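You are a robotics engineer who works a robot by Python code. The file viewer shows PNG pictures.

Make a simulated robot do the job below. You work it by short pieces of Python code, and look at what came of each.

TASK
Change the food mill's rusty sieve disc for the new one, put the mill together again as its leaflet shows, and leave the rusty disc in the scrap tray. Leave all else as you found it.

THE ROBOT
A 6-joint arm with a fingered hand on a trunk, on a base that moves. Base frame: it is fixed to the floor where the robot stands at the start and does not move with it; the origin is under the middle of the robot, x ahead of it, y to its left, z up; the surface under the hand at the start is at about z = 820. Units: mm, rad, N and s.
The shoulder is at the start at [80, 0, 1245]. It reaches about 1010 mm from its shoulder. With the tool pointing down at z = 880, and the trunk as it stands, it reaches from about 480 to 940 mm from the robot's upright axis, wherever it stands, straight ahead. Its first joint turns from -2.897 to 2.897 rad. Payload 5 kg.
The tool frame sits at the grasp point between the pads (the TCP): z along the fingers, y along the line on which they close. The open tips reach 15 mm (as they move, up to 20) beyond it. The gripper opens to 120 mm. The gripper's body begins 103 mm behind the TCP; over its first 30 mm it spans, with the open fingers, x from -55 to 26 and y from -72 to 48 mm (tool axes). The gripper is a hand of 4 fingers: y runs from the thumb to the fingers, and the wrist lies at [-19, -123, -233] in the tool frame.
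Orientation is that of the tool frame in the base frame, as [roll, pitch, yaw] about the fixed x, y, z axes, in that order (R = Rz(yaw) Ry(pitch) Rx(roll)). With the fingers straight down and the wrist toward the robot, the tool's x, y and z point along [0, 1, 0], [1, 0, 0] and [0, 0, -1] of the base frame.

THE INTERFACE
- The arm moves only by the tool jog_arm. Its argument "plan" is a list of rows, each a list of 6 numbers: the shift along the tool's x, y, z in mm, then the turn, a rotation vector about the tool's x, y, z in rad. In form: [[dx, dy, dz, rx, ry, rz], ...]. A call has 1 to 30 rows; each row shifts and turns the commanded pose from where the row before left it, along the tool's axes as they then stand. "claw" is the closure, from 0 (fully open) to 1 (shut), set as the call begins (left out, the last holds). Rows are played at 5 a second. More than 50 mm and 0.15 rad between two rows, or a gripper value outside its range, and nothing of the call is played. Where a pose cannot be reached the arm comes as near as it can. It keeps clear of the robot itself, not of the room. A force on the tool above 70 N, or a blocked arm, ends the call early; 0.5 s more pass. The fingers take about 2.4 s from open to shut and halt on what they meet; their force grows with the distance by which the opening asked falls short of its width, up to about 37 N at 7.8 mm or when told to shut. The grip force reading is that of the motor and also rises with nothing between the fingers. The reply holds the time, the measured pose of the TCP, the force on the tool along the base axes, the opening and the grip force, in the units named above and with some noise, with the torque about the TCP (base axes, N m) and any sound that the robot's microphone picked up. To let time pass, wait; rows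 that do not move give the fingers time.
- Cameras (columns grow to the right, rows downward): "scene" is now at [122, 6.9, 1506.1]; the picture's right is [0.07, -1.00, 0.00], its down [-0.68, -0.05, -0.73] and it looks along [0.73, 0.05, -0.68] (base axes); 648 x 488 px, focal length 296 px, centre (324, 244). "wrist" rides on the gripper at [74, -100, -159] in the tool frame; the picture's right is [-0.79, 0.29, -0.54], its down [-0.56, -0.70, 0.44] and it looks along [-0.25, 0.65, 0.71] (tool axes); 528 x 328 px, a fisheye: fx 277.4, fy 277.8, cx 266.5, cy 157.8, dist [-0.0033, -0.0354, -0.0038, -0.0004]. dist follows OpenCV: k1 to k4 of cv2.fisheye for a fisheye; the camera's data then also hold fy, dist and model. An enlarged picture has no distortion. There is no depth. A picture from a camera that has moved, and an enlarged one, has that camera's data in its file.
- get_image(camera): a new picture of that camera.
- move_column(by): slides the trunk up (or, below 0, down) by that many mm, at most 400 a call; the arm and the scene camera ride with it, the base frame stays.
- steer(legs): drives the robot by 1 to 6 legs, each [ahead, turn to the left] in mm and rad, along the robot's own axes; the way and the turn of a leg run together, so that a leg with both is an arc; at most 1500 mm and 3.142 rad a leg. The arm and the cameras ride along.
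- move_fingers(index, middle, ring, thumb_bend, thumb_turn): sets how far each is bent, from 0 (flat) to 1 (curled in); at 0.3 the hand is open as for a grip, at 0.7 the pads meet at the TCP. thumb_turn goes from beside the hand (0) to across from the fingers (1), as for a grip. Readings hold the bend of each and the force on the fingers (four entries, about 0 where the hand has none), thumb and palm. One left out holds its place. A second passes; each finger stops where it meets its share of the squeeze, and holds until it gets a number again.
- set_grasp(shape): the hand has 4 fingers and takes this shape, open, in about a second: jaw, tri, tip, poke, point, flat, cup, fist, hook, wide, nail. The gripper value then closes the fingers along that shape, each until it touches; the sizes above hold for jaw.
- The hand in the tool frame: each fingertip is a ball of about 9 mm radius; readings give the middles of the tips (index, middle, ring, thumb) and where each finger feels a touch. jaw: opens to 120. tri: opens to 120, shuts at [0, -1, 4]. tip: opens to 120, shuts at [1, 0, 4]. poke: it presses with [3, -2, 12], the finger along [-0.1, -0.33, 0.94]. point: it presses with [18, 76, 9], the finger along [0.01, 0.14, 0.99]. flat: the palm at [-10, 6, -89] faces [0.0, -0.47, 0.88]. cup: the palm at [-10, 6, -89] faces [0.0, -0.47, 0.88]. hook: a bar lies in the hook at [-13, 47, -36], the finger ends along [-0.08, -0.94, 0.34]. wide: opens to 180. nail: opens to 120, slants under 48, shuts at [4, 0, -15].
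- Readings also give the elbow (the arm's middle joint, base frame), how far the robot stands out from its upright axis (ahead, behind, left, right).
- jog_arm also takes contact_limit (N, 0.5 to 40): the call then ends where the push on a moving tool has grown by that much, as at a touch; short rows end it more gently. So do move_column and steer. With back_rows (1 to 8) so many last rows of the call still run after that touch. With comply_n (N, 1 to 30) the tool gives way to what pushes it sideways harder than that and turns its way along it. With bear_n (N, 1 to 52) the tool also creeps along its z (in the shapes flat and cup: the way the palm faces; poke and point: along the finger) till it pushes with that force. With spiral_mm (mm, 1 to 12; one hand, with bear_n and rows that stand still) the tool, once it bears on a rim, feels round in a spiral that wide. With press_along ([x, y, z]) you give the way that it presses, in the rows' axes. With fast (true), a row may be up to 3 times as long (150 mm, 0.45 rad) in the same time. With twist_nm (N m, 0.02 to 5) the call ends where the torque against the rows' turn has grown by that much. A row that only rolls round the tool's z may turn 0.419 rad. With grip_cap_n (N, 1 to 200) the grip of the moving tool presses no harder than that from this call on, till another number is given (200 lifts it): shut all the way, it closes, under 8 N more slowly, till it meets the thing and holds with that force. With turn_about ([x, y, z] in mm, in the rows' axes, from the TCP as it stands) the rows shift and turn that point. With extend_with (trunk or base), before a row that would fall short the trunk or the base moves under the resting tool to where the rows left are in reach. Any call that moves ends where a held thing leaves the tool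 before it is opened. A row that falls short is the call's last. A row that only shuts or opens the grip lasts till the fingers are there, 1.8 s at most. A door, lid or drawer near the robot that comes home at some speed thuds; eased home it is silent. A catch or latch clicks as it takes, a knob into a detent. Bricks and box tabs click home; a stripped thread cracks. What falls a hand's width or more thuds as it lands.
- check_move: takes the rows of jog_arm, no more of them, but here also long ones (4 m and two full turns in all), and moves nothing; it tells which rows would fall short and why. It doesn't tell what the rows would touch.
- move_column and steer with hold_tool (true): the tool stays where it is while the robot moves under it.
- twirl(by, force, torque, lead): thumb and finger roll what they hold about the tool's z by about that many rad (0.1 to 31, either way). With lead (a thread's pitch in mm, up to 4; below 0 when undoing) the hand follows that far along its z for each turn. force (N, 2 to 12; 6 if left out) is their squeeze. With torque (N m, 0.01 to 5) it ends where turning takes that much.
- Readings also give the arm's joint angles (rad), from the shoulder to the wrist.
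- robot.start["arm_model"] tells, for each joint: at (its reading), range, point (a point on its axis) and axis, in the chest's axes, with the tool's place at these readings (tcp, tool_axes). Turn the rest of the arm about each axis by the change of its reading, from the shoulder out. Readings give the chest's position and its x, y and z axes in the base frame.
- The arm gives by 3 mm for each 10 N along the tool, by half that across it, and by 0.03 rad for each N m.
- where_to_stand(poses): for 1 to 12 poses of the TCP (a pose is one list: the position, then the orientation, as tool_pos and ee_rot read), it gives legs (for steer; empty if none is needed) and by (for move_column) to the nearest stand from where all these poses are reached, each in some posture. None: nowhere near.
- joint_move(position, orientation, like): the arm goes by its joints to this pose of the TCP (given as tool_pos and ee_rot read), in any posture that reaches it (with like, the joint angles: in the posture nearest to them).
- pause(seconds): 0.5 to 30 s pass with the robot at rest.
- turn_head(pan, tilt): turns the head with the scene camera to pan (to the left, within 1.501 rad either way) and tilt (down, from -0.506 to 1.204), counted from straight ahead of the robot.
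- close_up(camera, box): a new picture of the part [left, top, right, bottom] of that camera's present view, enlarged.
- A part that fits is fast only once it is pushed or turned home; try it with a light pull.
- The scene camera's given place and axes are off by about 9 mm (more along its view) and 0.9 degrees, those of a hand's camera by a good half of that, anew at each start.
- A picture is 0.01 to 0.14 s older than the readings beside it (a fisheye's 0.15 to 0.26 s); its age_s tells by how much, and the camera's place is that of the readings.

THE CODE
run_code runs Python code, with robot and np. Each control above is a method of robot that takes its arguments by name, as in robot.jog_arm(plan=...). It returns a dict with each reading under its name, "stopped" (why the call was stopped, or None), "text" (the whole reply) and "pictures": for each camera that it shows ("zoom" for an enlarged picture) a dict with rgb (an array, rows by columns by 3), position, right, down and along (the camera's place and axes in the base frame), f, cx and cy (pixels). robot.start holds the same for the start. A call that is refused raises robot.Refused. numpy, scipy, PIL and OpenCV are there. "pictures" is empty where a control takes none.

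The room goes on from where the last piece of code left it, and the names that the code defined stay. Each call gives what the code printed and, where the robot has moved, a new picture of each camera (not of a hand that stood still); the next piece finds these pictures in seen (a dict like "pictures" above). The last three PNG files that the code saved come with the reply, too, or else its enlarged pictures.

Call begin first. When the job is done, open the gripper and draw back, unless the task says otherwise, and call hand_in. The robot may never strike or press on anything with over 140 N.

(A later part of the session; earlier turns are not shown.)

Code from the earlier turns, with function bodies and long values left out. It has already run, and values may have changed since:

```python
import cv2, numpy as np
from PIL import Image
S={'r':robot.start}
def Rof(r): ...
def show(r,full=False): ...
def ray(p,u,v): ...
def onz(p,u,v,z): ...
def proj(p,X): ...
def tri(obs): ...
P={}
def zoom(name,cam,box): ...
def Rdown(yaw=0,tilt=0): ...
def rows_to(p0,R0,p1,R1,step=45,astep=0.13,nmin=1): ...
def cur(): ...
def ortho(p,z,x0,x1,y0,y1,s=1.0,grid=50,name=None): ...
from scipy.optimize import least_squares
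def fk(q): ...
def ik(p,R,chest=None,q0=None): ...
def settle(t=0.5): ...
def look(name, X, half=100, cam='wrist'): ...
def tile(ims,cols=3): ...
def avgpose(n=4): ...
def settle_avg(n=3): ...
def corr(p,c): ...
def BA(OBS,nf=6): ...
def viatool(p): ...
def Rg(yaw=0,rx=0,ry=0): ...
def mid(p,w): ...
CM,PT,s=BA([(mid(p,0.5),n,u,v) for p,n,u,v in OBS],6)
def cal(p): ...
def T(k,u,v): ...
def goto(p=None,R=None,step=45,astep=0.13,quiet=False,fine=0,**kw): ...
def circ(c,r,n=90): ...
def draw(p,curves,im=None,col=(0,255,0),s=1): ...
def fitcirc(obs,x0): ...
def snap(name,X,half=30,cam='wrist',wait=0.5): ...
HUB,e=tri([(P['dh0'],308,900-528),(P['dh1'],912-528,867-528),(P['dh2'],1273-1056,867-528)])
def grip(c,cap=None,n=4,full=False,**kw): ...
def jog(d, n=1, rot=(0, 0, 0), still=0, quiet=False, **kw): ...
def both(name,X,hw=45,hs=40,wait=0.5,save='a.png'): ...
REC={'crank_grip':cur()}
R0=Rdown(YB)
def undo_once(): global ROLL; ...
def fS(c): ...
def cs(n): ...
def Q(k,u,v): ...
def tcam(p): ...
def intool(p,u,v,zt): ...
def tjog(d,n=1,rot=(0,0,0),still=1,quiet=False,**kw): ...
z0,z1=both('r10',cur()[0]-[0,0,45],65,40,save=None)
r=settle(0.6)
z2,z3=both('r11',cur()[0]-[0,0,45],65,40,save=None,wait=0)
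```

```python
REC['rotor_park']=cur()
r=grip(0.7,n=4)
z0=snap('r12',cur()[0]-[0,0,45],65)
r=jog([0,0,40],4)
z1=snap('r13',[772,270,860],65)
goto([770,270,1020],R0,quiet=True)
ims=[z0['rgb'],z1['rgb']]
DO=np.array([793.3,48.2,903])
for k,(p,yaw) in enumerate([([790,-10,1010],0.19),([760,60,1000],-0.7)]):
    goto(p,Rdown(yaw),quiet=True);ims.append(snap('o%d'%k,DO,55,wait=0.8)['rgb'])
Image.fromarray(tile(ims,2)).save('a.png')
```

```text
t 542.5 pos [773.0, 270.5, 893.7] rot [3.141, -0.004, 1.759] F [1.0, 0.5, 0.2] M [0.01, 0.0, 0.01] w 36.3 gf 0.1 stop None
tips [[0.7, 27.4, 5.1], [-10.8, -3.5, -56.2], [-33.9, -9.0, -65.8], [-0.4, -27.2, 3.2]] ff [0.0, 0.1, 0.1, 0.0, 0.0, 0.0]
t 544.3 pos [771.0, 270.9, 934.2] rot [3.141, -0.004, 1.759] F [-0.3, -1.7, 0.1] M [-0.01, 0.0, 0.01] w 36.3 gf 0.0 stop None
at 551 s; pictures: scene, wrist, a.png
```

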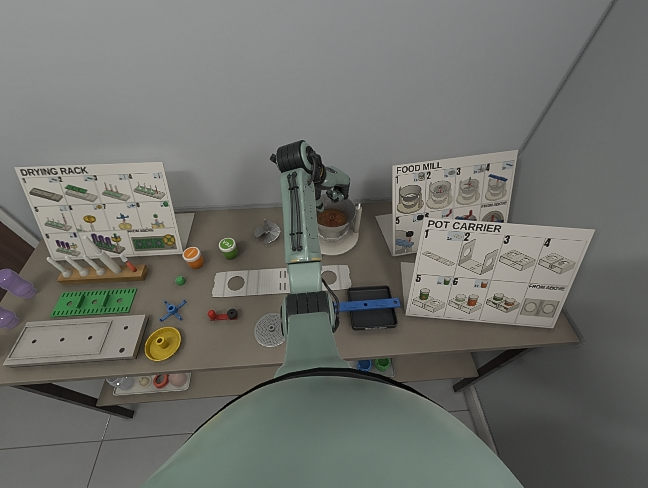

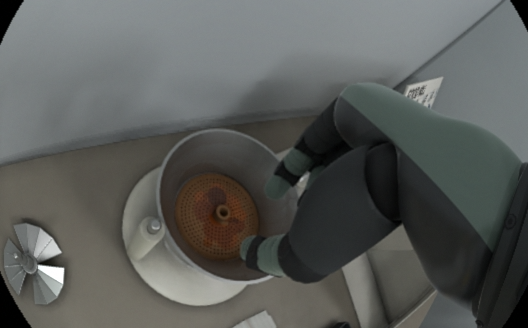

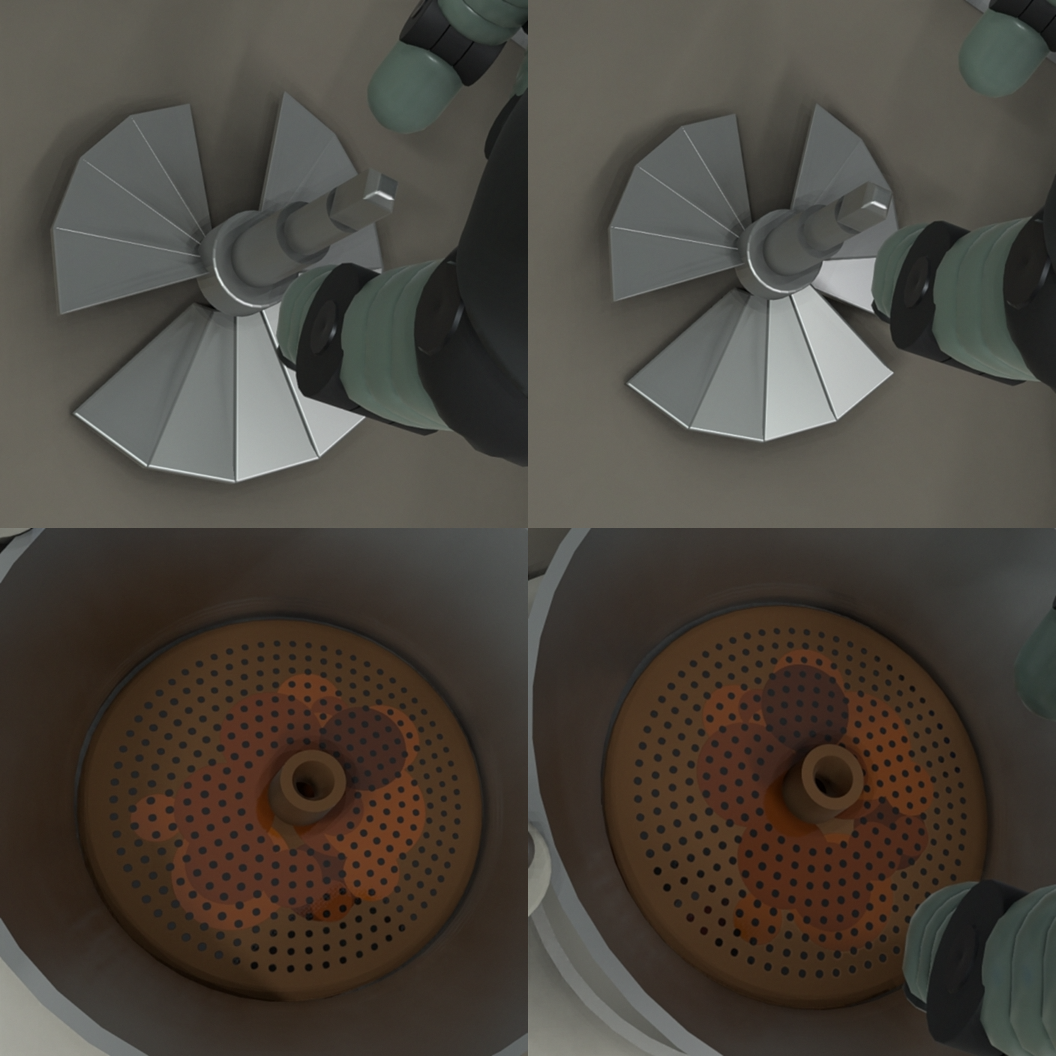

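```python
OH,e=tri([(P['o0'],313,781-528),(P['o1'],832-528,776-528)]);print(OH,e)
print('disc',fitcirc([(P['o0'],u,v-528) for u,v in [(80,810),(280,618),(483,820),(290,1001),(140,668),(430,685),(130,930)]]+[(P['o1'],u-528,v-528) for u,v in [(604,790),(790,604),(985,780),(800,1007),(660,660),(930,668),(650,930)]],[793,48,897,50]))
goto([794.5,47.5,1000],R0,quiet=True,claw=0.74)
goto([794.5,47.5,940],R0,step=10,contact_limit=4,fine=1)
z0=snap('o2',DO,55)
print(intool(z0,*proj(z0,OH)[0],cur()[0][2]-OH[2]))
Image.fromarray(draw(z0,[circ(OH,8)])).save('a.png')
```

```text
[792.317  46.498 906.806] [0.3, 0.3]
disc (array([791.711,  46.544, 897.03 ,  50.369]), np.float64(1.1662473167635454))
t 555.9 pos [795.1, 48.3, 940.9] rot [-3.139, 0.003, 1.757] F [-0.7, 0.4, -0.2] M [0.02, -0.02, 0.02] w 28.5 gf 0.0 stop None
[-1.305 -2.483 34.094]
at 556 s; pictures: scene, wrist, a.png
```

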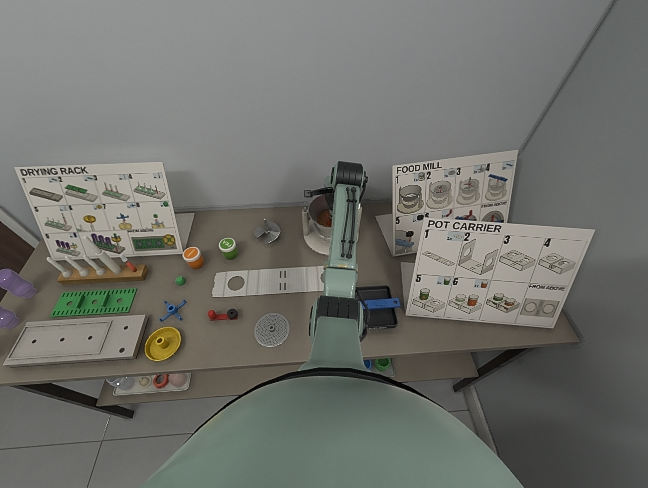

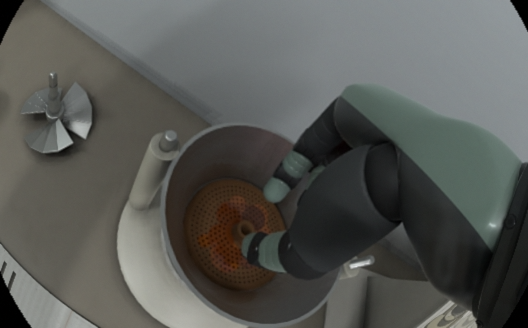

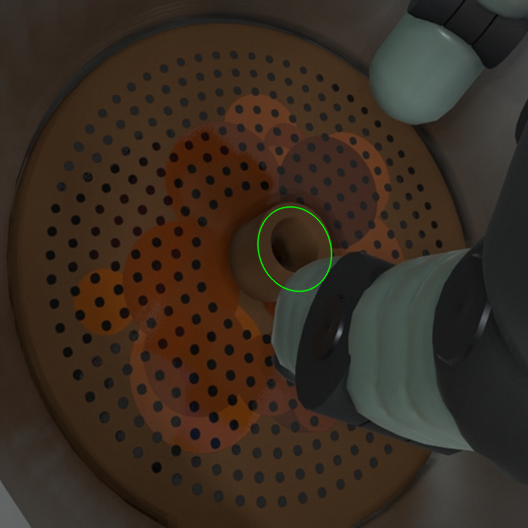

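```python
h=intool(z0,296,244,cur()[0][2]-907.5);print(h)
tjog([h[0]-0.8,h[1]+1.3,0])
r=jog([0,0,-20],7,contact_limit=3)
if not r['stopped']: r=jog([0,0,-16],16,contact_limit=2.5)
r=settle(0.6);show(r);print(r['mean force'],r.get('touch'),r['fingertips'],r['finger forces'])
z0=snap('o3',cur()[0]-[0,0,5],40,wait=0)
```

```text
[-0.96  -2.023 33.4  ]
t 556.9 pos [794.6, 46.3, 940.1] rot [-3.139, 0.003, 1.756] F [-0.2, -0.1, -0.7] M [0.0, 0.02, 0.03] w 28.5 gf 0.1 stop None
t 558.7 pos [795.4, 46.3, 920.2] rot [-3.139, 0.003, 1.757] F [0.4, 0.6, -0.1] M [0.01, -0.02, -0.03] w 28.5 gf 0.2 stop None
t 561.3 pos [795.6, 45.0, 912.1] rot [-3.139, 0.003, 1.756] F [0.2, 0.4, -0.3] M [0.0, 0.01, -0.06] w 31.5 gf 0.1 stop stopped in row 10: the force on the tool changed by as much as was asked; the commanded pose now lies on the row's line, as far along as the tool got
t 561.9 pos [796.7, 44.9, 912.9] rot [-3.141, 0.003, 1.756] F [0.7, 0.3, 0.3] M [0.02, 0.02, 0.02] w 28.8 gf 0.0 stop None
[0.0, -0.02, 0.08] [[3.5, 27.1, 16.2], None, None, None] [[0.7, 24.4, 5.2], [-10.8, -3.5, -56.2], [-33.1, -8.8, -65.1], [0.1, -25.1, 3.8]] [0.2, 0.0, 0.0, 0.0, 0.1, 0.0]
at 562 s; pictures: scene, wrist, 509_zoom.png
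```

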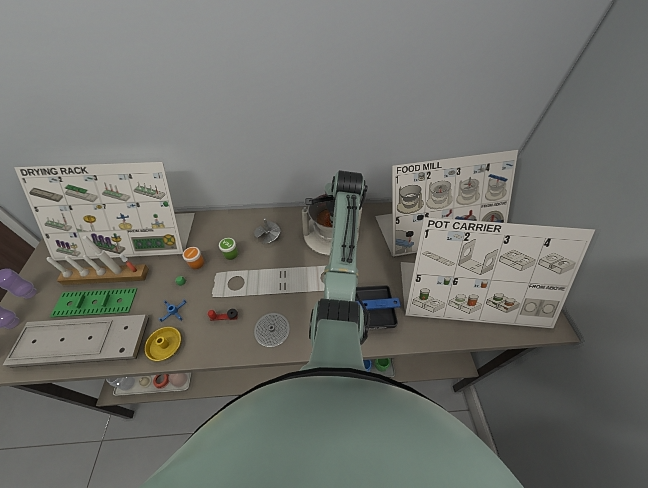

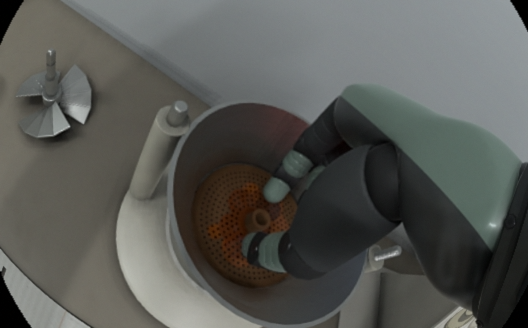

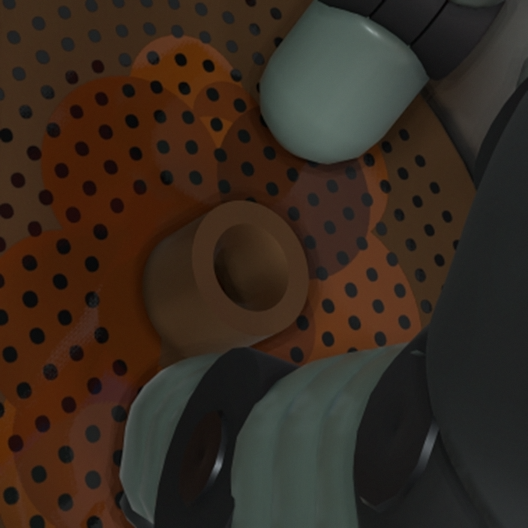

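```python
for zt in (3.5,4.3,5.5): print(intool(z0,250,268,zt))
h=intool(z0,250,268,4.3)
tjog([h[0]-0.8,h[1]+1.3,0.8],quiet=True)
r=grip(1.0,12,n=6,bear_n=3);print(r['touch'],r['mean force'])
z1=snap('o4',cur()[0]-[0,0,5],70)
print(S['r']['touch'],S['r']['mean force'])
```

```text
[ 2.59  -3.698  3.5  ]
[ 2.246 -3.216  4.3  ]
[ 1.73  -2.493  5.5  ]
t 564.8 pos [793.7, 46.8, 913.2] rot [-3.141, 0.003, 1.756] F [-0.2, -0.1, 2.7] M [0.02, -0.02, -0.04] w 12.1 gf 12.7 stop None
tips [[2.3, 11.4, 4.7], [-11.5, -4.3, -66.9], [-32.9, -6.9, -75.4], [-0.2, -18.3, 3.1]] ff [12.5, 0.0, 0.1, 0.0, 11.2, 0.0]
[[2.8, 6.1, 6.5], None, None, [-0.5, -10.6, 2.9]] [0.4, 0.01, 2.84]
[[3.8, 6.8, 6.6], None, None, [-0.1, -11.3, 3.1]] [-0.17, -0.23, 2.82]
at 565 s; pictures: scene, wrist, 515_zoom.png
```

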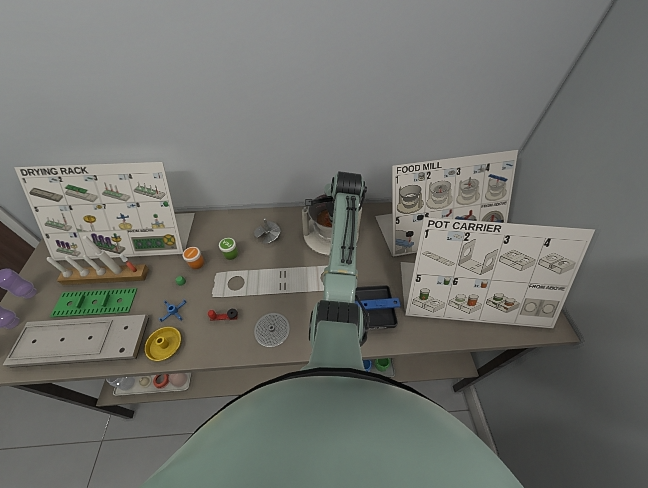

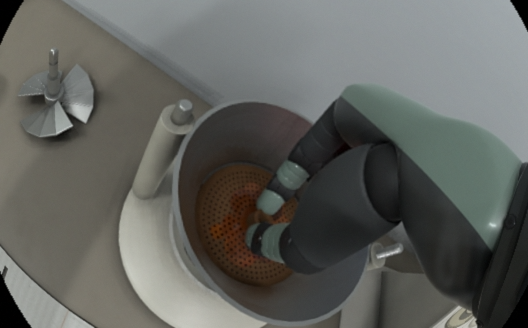

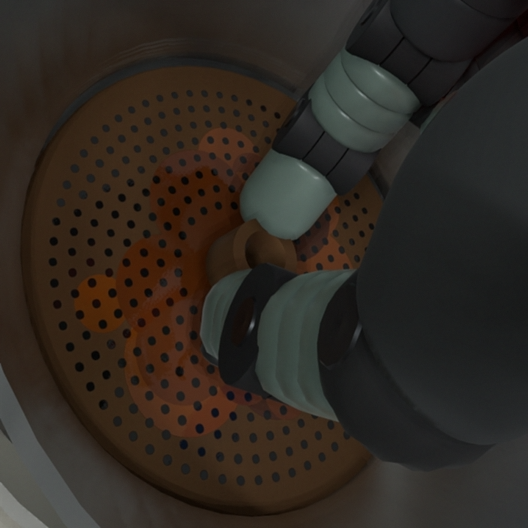

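```python
REC['old_grip']=cur()
r=jog([0,0,8],8,still=3,contact_limit=8);print(r['mean force'],r['touch'],r['fingertips'])
z1=snap('o5',cur()[0]-[0,0,5],70)
r=jog([0,0,15],5,still=3,contact_limit=6);print(r['mean force'],r['touch'],r['fingertips'])
z2=snap('o6',cur()[0]-[0,0,5],70)
Image.fromarray(tile([z1['rgb'],z2['rgb']],2)).save('a.png')
```

```text
t 567.7 pos [793.3, 47.0, 919.1] rot [-3.139, 0.003, 1.756] F [-0.4, 0.7, -0.6] M [0.05, -0.03, 0.05] w 9.3 gf 12.3 stop None
[-0.43, -0.32, -0.7] [[2.2, 6.3, 4.4], None, None, [0.2, -10.0, 5.7]] [[2.0, 11.9, 4.9], [-10.2, -2.8, -69.6], [-33.3, -4.9, -76.8], [-0.5, -17.1, 2.8]]
t 570.0 pos [792.8, 47.4, 934.5] rot [-3.139, 0.003, 1.756] F [0.0, -0.8, -0.2] M [0.02, 0.01, -0.03] w 9.3 gf 12.3 stop None
[-0.18, -0.01, -0.6] [[1.6, 5.9, 6.5], None, None, [0.9, -11.1, 5.5]] [[2.0, 11.9, 4.9], [-10.2, -2.8, -69.6], [-33.3, -4.9, -76.8], [-0.5, -17.1, 2.8]]
at 571 s; pictures: scene, wrist, a.png
```

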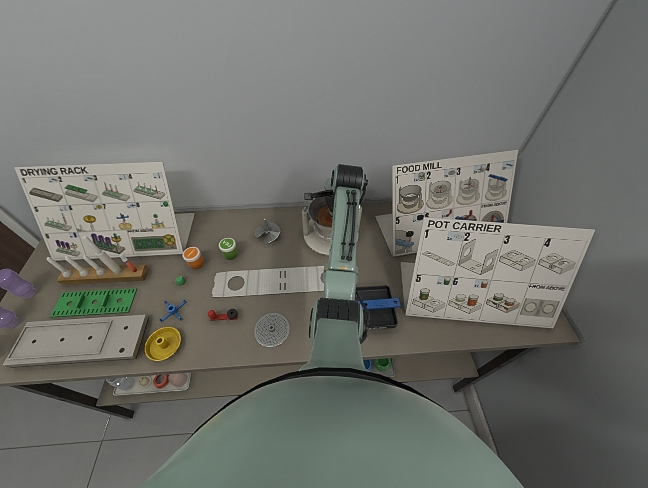

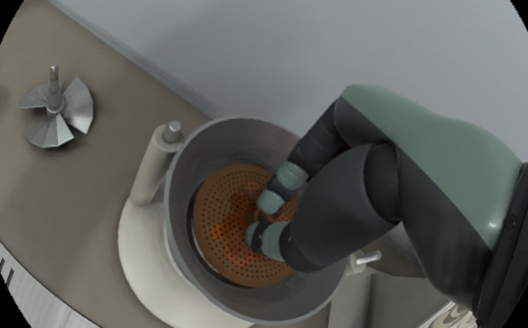

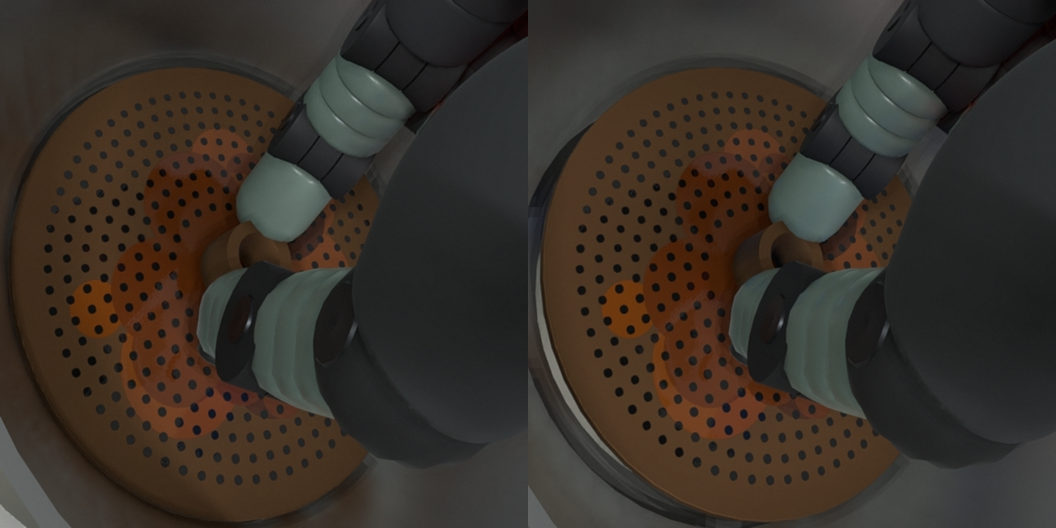

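```python
r=settle(8);show(r);print(r['touch'],r['fingertips'])
z3=snap('o7',cur()[0]-[0,0,5],70)
a=cv2.cvtColor(P['o6']['rgb'],cv2.COLOR_RGB2GRAY).astype(np.float32);b=cv2.cvtColor(z3['rgb'],cv2.COLOR_RGB2GRAY).astype(np.float32)
print(P['o6']['cx'],P['o6']['cy'],z3['cx'],z3['cy'],P['o6']['f'],z3['f'])
for (x0,y0) in [(40,200),(150,80),(150,380)]:
    print(cv2.phaseCorrelate(a[y0:y0+110,x0:x0+110],b[y0:y0+110,x0:x0+110]))
```

```text
t 578.5 pos [792.9, 47.4, 934.5] rot [-3.139, 0.003, 1.756] F [0.3, 0.0, -0.2] M [-0.04, 0.02, 0.03] w 9.3 gf 11.4 stop None
[[2.9, 6.0, 6.6], None, None, [0.7, -9.9, 5.2]] [[2.0, 11.9, 4.9], [-10.2, -2.8, -69.6], [-33.3, -4.9, -76.8], [-0.5, -17.1, 2.8]]
273.7 46.3 273.7 46.3 944.5 944.5
((-0.004132033699754345, -0.0026168233089833848), 0.980313450495402)
((-0.0020679139435983984, -0.02703157841222037), 0.9928205308649275)
((-0.004749181954863957, -0.006576722833784743), 0.9841403092278375)
at 579 s; pictures: scene, wrist, 529_zoom.png
```

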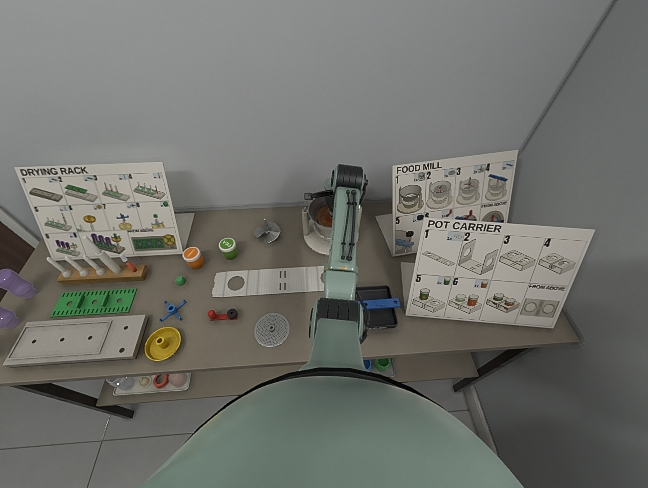

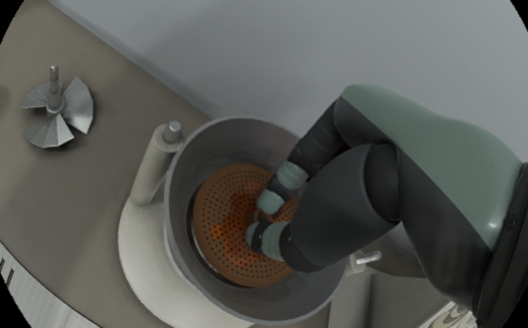

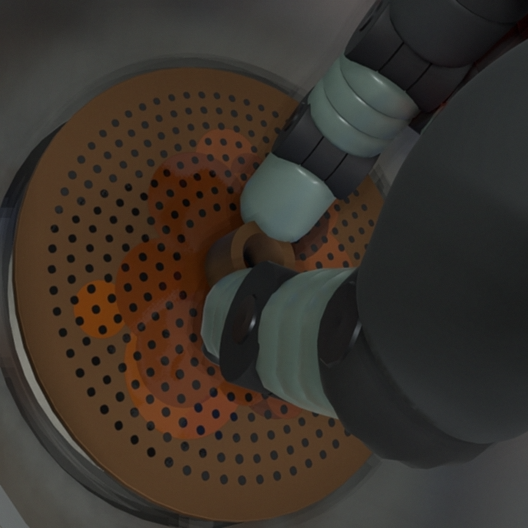

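```python
goto([793,48,992],R0,quiet=True,step=8);print(S['r']['width'])
goto([650,55,992],R0,quiet=True,step=12);print(S['r']['width'])
goto([560,70,900],R0,quiet=True,step=12);print(S['r']['width'])
goto([425,66,895],R0,quiet=True,step=12);print(S['r']['width'])
goto([425,66,858],R0,step=8)
both('o8',cur()[0]-[0,0,20],130,70)
```

```text
9.3
t 582.8 pos [728.1, 51.5, 991.0] rot [3.136, 0.004, 1.762] F [1.4, 0.2, -0.6] M [0.03, -0.01, 0.03] w 0.0 gf 0.0 stop stopped in row 7: the held thing left the tool; the commanded pose is now the measured one
0.0
0.0
0.0
t 589.8 pos [428.8, 65.5, 895.2] rot [-3.14, -0.003, 1.761] F [0.2, -0.5, -0.9] M [0.03, -0.01, 0.0] w 0.0 gf 12.3 stop None
SHORT 37.396925007278384 0.00340279288700497
clock: 589.8
tool_pos: [428.8, 65.5, 895.2]
ee_rot: [-3.14, -0.003, 1.761]
force: [0.2, -0.5, -0.9]
moment: [0.03, -0.01, 0.0]
width: 0.0
finger_force: 12.3
shape: tip
bend: [0.69, 1.0, 1.0, 0.7, 1.0]
finger forces: [0.1, 0.0, 0.0, 0.0, 0.0, 0.1]
fingertips: [[3.1, 5.5, 5.1], [-11.1, -3.5, -68.9], [-32.8, -5.2, -77.9], [-0.3, -6.3, 2.7]]
joint angles: [-0.098, -0.293, 0.0, 2.381, 0.059, -1.449, -0.079]
elbow: [2.0, -5.5, 996.3]
out of reach, approached as far as the arm can: row 1 (row 1: the arm would meet the robot's body; short by 7.0 mm and 0.0 rad)
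joints allow a turn about the tool's z of: [0.0, -1.222]
trunk travel left (down, up): [-675.0, 165.0]
robot x, y, heading: [0.0, -1.3, 0.001]
stands out: [484.0, 296.0, 338.0, 338.0]
chest position: [0.6, 0.3, 1395.6]
chest axes: [[1.0, 0.0, 0.0001], [0.0, 1.0, 0.0], [-0.0001, 0.0, 1.0]]
head pan, tilt: [0.099, 0.902]
Traceback (most recent call last):
  File "code58", line 6, in <module>
    goto([425,66,858],R0,step=8)
    ~~~~^^^^^^^^^^^^^^^^^^^^^^^^
  File "code18", line 19, in goto
    if not r['stopped'] and (e>6 or ea>0.03): print('SHORT',e,ea);print(r['text']);raise Exception('fell short')
                                                                                   ^^^^^^^^^^^^^^^^^^^^^^^^^^^^^
Exception: fell short
at 590 s; pictures: scene, wrist
```

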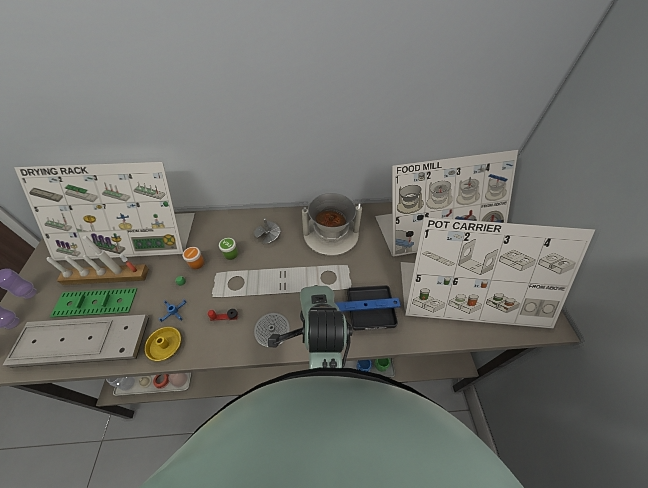

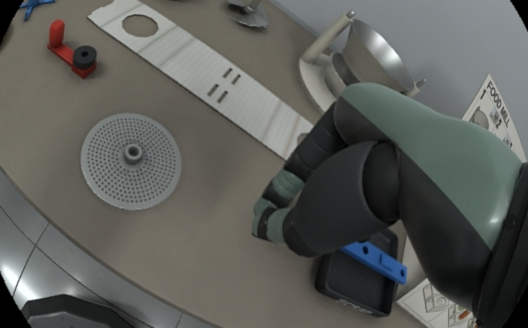

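```python
_goto=goto
def goto(*a,allow=False,**k):
    r=_goto(*a,**k)
    if r['stopped'] and not allow: raise Exception('stopped: '+r['stopped'])
    return r
goto([500,66,960],R0,quiet=True,claw=0.6)
goto([700,20,1020],R0,quiet=True)
ims=[]
for k,(p,yaw) in enumerate([([790,-10,1010],0.19),([760,60,1000],-0.7)]):
    goto(p,Rdown(yaw),quiet=True);z=snap('p%d'%k,DO,85,wait=0.8)
    ims.append(draw(z,[circ([792.5,47.3,896.5],50),PT['pin'],PT['stud'],circ([793.3,48.2,944],79.4)]))
Image.fromarray(tile(ims,2)).save('a.png')
```

```text
at 597 s; pictures: scene, wrist, a.png
```

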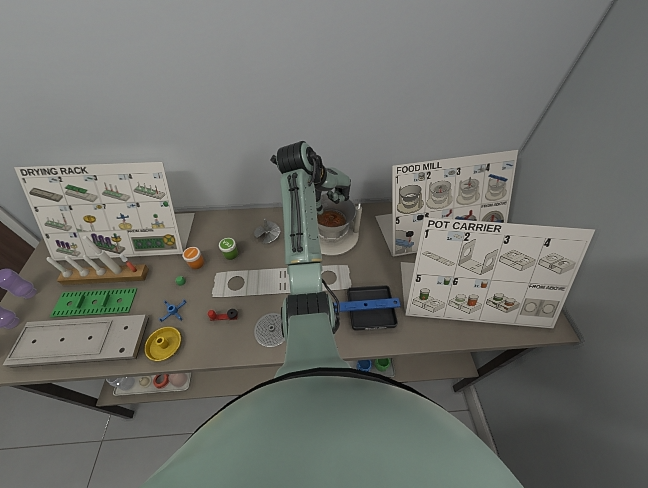

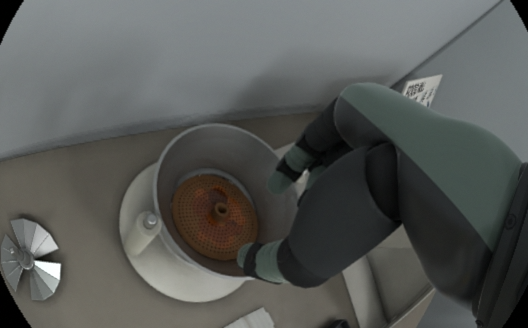

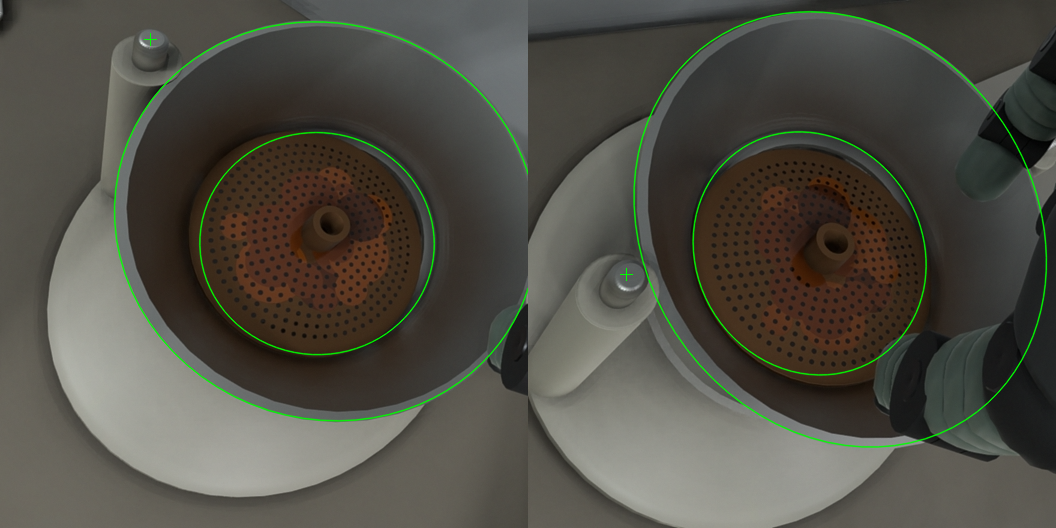

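```python
goto([600,150,980],R0,quiet=True)
r=show(robot.move_column(by=-100,hold_tool=True))
r=robot.set_grasp(shape='nail');S['r']=r
def chk(p,R):
    p0,Rr=cur();print(robot.check_move(plan=rows_to(p0,Rr,np.array(p,float),R,1e4,10,6))['text'])
chk([421,183,815],R0)
goto([500,183,900],R0,claw=0.75,quiet=True)
goto([HUB[0]+1.5,HUB[1]-3.5,860],R0,fine=1)
print(S['r']['fingertips'])
both('e0',HUB,60,40)
```

```text
t 600.5 pos [600.7, 150.7, 980.2] rot [3.138, -0.005, 1.763] F [-0.4, 0.0, -1.0] M [-0.01, -0.01, 0.01] w 44.9 gf 0.0 stop None
every row is in reach
fingertips at the last pose, as now bent (base frame): [[487.0, 195.0, 811.0], [419.0, 171.0, 872.0], [419.0, 149.0, 881.0], [353.0, 169.0, 813.0]]
t 604.4 pos [421.2, 179.6, 860.9] rot [3.141, -0.003, 1.761] F [0.0, 0.8, -1.1] M [0.01, -0.03, 0.05] w 30.9 gf 0.1 stop None
[[4.0, 23.7, -14.7], [-11.8, -4.0, -55.0], [-31.9, -9.0, -65.4], [3.8, -24.8, -17.1]]
at 605 s; pictures: scene, wrist, a.png
```

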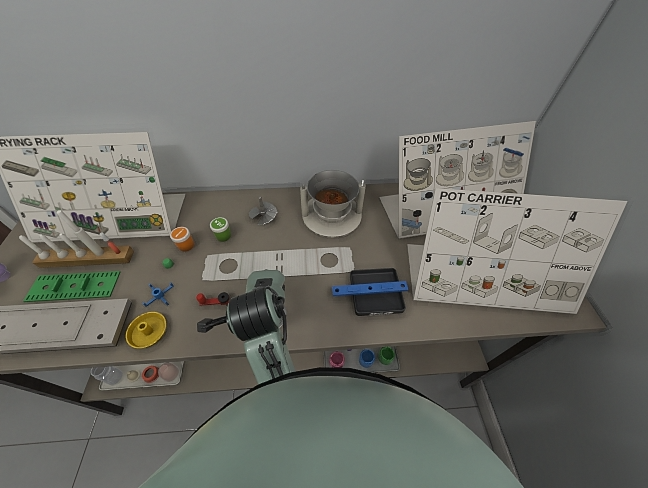

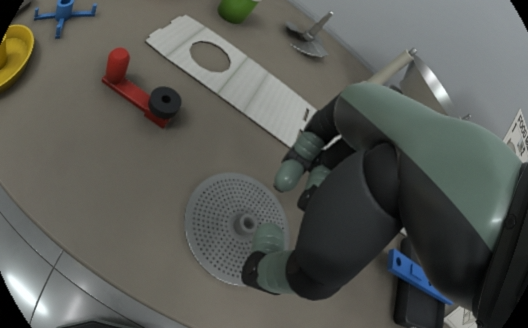

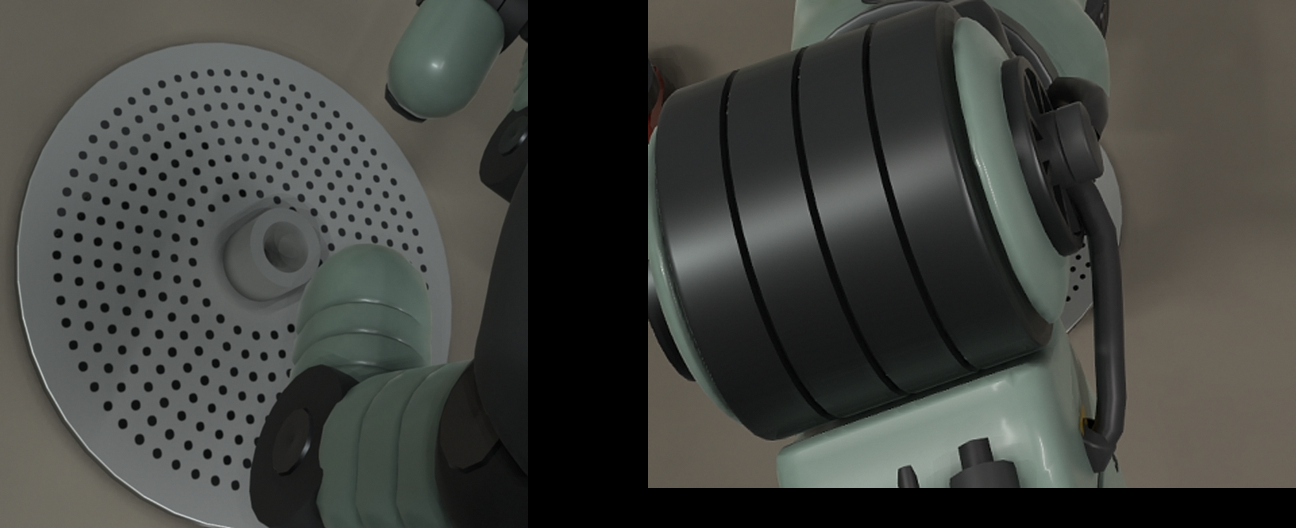

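```python
h=intool(P['e0'],285,240,cur()[0][2]-833);print(h)
tjog([h[0]-4.0,h[1]+0.8,0],quiet=True)
r=jog([0,0,-30],10,contact_limit=3)
if not r['stopped']: r=jog([0,0,-18],18,contact_limit=2.5)
r=settle(0.6);show(r);print(r['mean force'],r.get('touch'),r['fingertips'],r['finger forces'])
r=robot.jog_arm(plan=[[0]*6]*6,bear_n=3);show(r);print(r['mean force'],r.get('touch'),r['fingertips'],r['finger forces'])
z0=snap('e1',HUB,40,wait=0)
```

```text
[ 2.131  2.492 27.7  ]
t 607.8 pos [424.2, 178.1, 829.9] rot [-3.14, -0.003, 1.761] F [-0.2, 0.1, -0.4] M [-0.01, 0.01, 0.02] w 30.9 gf 0.1 stop None
t 611.5 pos [424.6, 178.0, 817.7] rot [3.141, -0.003, 1.761] F [0.3, 1.0, 0.8] M [0.04, -0.04, -0.03] w 31.1 gf 0.0 stop stopped in row 16: the force on the tool changed by as much as was asked; the commanded pose now lies on the row's line, as far along as the tool got
t 612.1 pos [423.2, 178.4, 817.8] rot [3.141, -0.003, 1.761] F [0.8, 0.1, 1.8] M [0.01, -0.03, 0.01] w 29.8 gf 0.1 stop None
[0.11, 0.18, 2.05] [[7.9, 20.0, -4.5], None, None, None] [[3.7, 24.1, -14.4], [-11.8, -4.0, -55.0], [-31.9, -9.0, -65.4], [3.8, -24.8, -17.1]] [2.1, 0.0, 0.1, 0.0, 0.0, 0.1]
t 613.8 pos [423.0, 179.9, 814.2] rot [3.141, -0.003, 1.759] F [1.4, 0.6, 1.7] M [0.02, -0.02, 0.01] w 31.1 gf 0.0 stop None
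[0.67, 0.14, 2.47] [[7.5, 18.7, -5.9], None, None, None] [[4.0, 23.8, -15.9], [-11.8, -4.0, -55.0], [-31.9, -9.0, -65.4], [3.8, -24.8, -17.1]] [1.8, 0.0, 0.0, 0.1, 0.0, 0.1]
at 614 s; pictures: scene, wrist, 567_zoom.png
```

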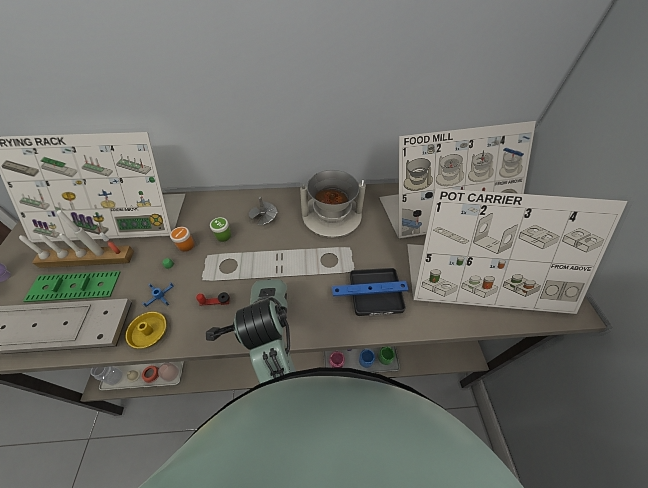

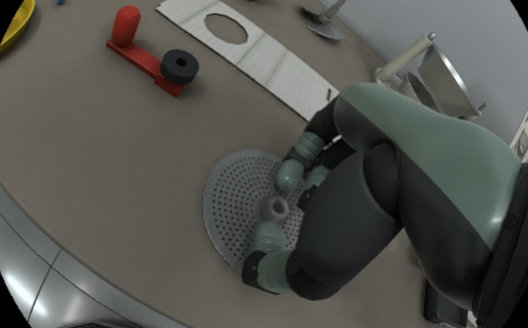

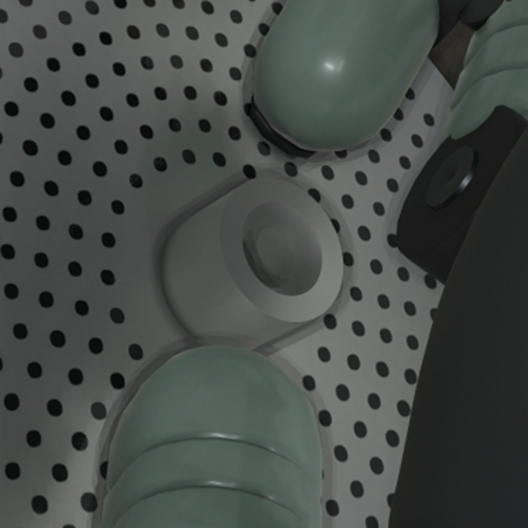

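```python
for zt in (-19,-18,-17): print(intool(z0,282,248,zt))
r=grip(1.0,10,n=6,bear_n=4);print(r['touch'],r['mean force'])
z1=snap('e2',HUB,70)
r=jog([0,0,12],6,still=3);print(r['mean force'],r['touch'],r['fingertips'])
z2=snap('e3',HUB+[0,0,10],70)
Image.fromarray(tile([z1['rgb'],z2['rgb']],2)).save('a.png')
```

```text
[  3.12   -1.566 -19.   ]
[  2.626  -0.853 -18.   ]
[  2.133  -0.141 -17.   ]
t 616.6 pos [423.0, 179.8, 813.8] rot [3.139, -0.003, 1.762] F [0.1, -0.6, 3.1] M [0.06, -0.07, 0.02] w 11.2 gf 9.7 stop None
tips [[5.1, 12.3, -16.0], [-10.8, -3.7, -69.1], [-33.4, -5.2, -78.1], [3.4, -16.7, -17.4]] ff [10.4, 0.0, 0.1, 0.0, 7.8, 0.0]
[[5.4, 8.0, -9.9], None, None, [4.1, -9.7, -17.1]] [-0.18, -0.39, 3.16]
t 619.2 pos [424.7, 178.9, 825.0] rot [3.14, -0.002, 1.76] F [-0.3, -0.3, 0.1] M [0.01, -0.01, 0.0] w 9.6 gf 10.0 stop None
[-0.06, 0.14, -0.84] [[4.1, 6.0, -13.9], None, None, [4.1, -9.2, -16.6]] [[4.6, 11.9, -15.3], [-11.9, -3.8, -69.2], [-33.4, -5.2, -78.1], [3.4, -16.7, -17.4]]
at 620 s; pictures: scene, wrist, a.png
```

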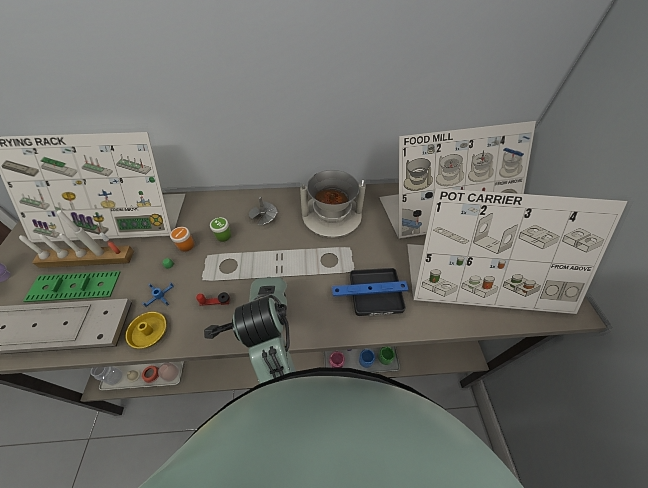

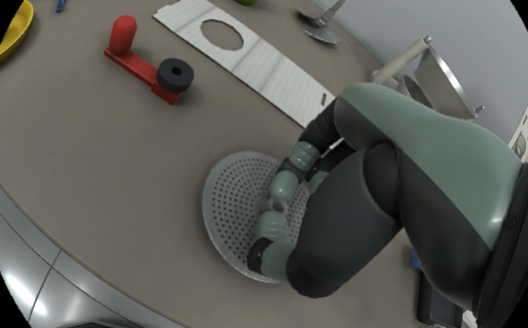

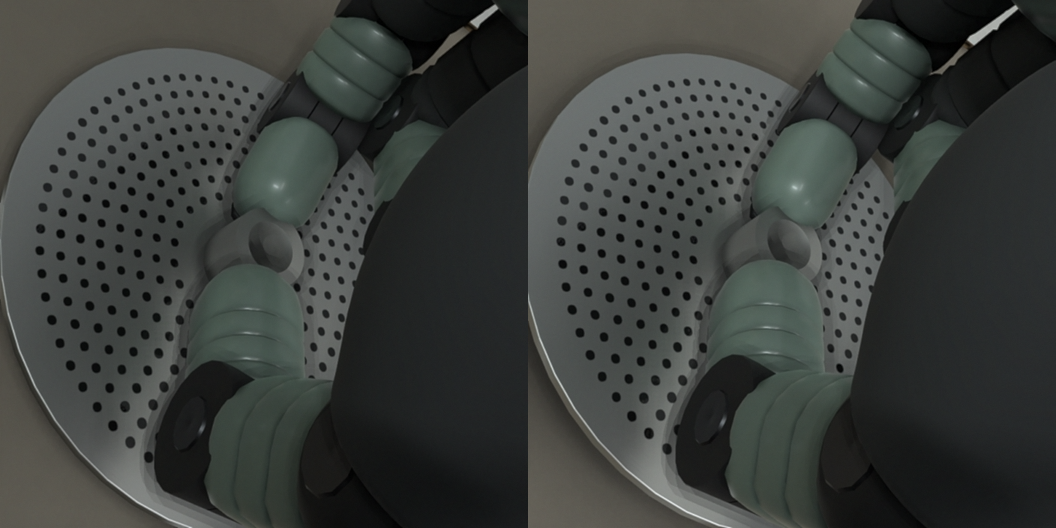

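```python
pl=[[0,20,0,0,0,0],[0,20,0,0,0,0],[0,0,0,0,0,0],[0,-20,0,0,0,0],[0,-20,0,0,0,0],[0]*6,[-20,0,0,0,0,0],[0]*6,[20,0,0,0,0,0],[0]*6,[0]*6]
r=show(robot.jog_arm(plan=pl));print(r['touch'],r['fingertips'])
z3=snap('e4',cur()[0]+[0,0,16],70)
z3=P['e4']
def cmp(a,b,boxes):
    A=cv2.cvtColor(a['rgb'],cv2.COLOR_RGB2GRAY).astype(np.float32);B=cv2.cvtColor(b['rgb'],cv2.COLOR_RGB2GRAY).astype(np.float32)
    for (x0,y0) in boxes: print(np.array(cv2.phaseCorrelate(A[y0:y0+110,x0:x0+110],B[y0:y0+110,x0:x0+110])[0])-[b['cx']-a['cx'],b['cy']-a['cy']])
print(P['e3']['f'],z3['f'],P['e3']['cx'],z3['cx'],P['e3']['cy'],z3['cy'])
Image.fromarray(tile([P['e3']['rgb'],z3['rgb']],2)).save('a.png')
```

```text
t 622.1 pos [424.3, 179.0, 825.2] rot [3.14, -0.002, 1.758] F [0.3, 0.1, -0.7] M [0.01, -0.01, -0.04] w 8.8 gf 10.1 stop None
[[4.5, 6.4, -14.2], None, None, [4.2, -9.2, -17.0]] [[5.3, 13.5, -15.1], [-11.9, -3.8, -69.2], [-33.4, -5.2, -78.1], [3.4, -16.7, -17.4]]
952.0 949.4 218.3 202.5 74.7 70.4
at 623 s; pictures: scene, wrist, a.png
```

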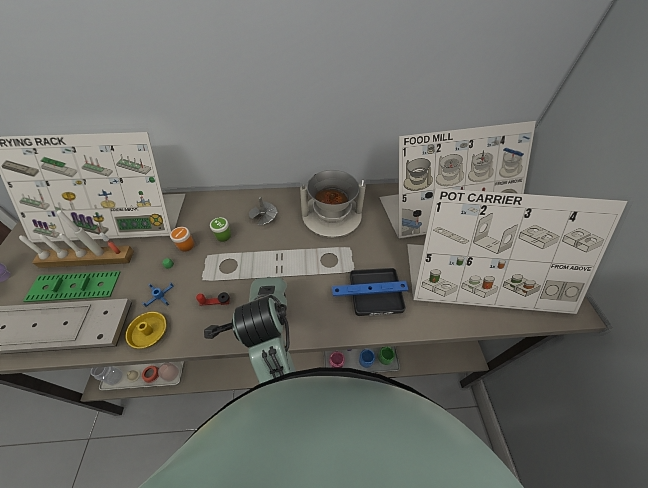

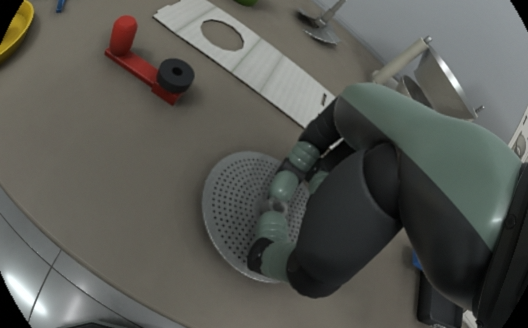

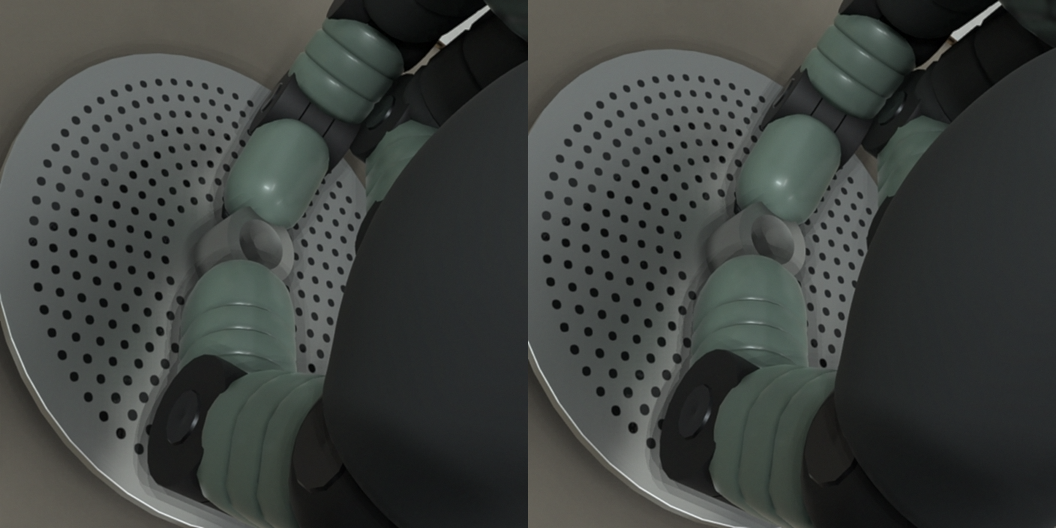

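```python
for u,v in [(185,420),(160,480),(235,520),(150,440)]: print([intool(P['e3'],u,v,zt) for zt in (-20,-12)])
r=jog([0,6,0],2,quiet=True)
r=jog([0,0,-14],14,contact_limit=2.0)
REC['new_park']=cur()
r=grip(0.78,n=3)
r=jog([0,0,40],4)
z=snap('e5',HUB,60)
chk([445,72,815],R0)
# tilted rusty disc
oh,e=tri([(P['p0'],331,222),(P['p1'],836-528,242)]);print('hub top',oh,e)
pts0=[(189,225),(210,165),(300,132),(370,147),(421,230),(400,315),(305,349),(215,300)]
pts1=[(694,245),(730,172),(800,147),(880,180),(927,270),(860,385),(780,375),(715,315)]
def discfit(obs,x0,cam=lambda p:p):
    def f(x):
        n=np.array([x[3],x[4],1.]);n/=np.linalg.norm(n);out=[]
        for p,u,v in obs:
            p=cam(p);d=ray(p,u,v);X=p['position']+d*((x[:3]-p['position'])@n)/(d@n);out.append(np.linalg.norm(X-x[:3])-50.2)
        return out
    s=least_squares(f,x0);return s.x,np.abs(s.fun).max()
x,e=discfit([(P['p0'],u,v) for u,v in pts0]+[(P['p1'],u-528,v) for u,v in pts1],[790,50,902,0.05,-0.05]);print(x,e, x[:3]+12*np.array([x[3],x[4],1]))
def circ3(c,n,r):
    n=np.array(n,float);n/=np.linalg.norm(n);a=np.cross(n,[0,1,0]);a/=np.linalg.norm(a);b=np.cross(n,a);t=np.linspace(0,2*np.pi,90)[:,None]
    return np.array(c)+r*(np.cos(t)*a+np.sin(t)*b)
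nn=np.array([x[3],x[4],1]);
Image.fromarray(tile([draw(P[k],[circ3(x[:3],nn,50.2),circ3(x[:3]+12*nn,nn,8)]) for k in ('p0','p1')]+[z['rgb']],3)).save('a.png')
```

```text
[array([  7.401, -40.62 , -20.   ]), array([  3.666, -37.075, -12.   ])]
[array([  8.172, -51.285, -20.   ]), array([  4.479, -48.339, -12.   ])]
[array([ -6.907, -50.874, -20.   ]), array([-11.447, -47.906, -12.   ])]
[array([ 12.157, -46.521, -20.   ]), array([  8.688, -43.308, -12.   ])]
t 626.2 pos [422.9, 184.7, 816.7] rot [3.14, -0.002, 1.76] F [-0.5, 0.9, 0.0] M [-0.02, -0.04, 0.01] w 9.0 gf 10.1 stop stopped in row 12: the force on the tool changed by as much as was asked; the commanded pose now lies on the row's line, as far along as the tool got
t 628.0 pos [423.0, 184.7, 816.8] rot [3.14, -0.002, 1.758] F [0.5, 0.0, 0.6] M [0.01, -0.02, 0.04] w 27.2 gf 0.1 stop None
tips [[4.2, 23.4, -15.3], [-11.3, -4.1, -56.5], [-31.2, -8.1, -65.9], [2.8, -23.7, -17.9]] ff [0.6, 0.1, 0.1, 0.0, 0.0, 0.1]
t 629.3 pos [423.3, 185.8, 854.8] rot [3.14, -0.002, 1.76] F [0.1, -0.5, 0.2] M [0.0, -0.04, 0.03] w 27.0 gf 0.0 stop None
every row is in reach
fingertips at the last pose, as now bent (base frame): [[468.0, 79.0, 831.0], [444.0, 60.0, 872.0], [445.0, 38.0, 881.0], [423.0, 70.0, 833.0]]
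hub top [788.173  50.045 915.952] [0.6, 0.6]
[787.181  50.647 903.609   0.136  -0.078] 2.6291675894622983 [788.814  49.712 915.609]
at 630 s; pictures: scene, wrist, a.png
```

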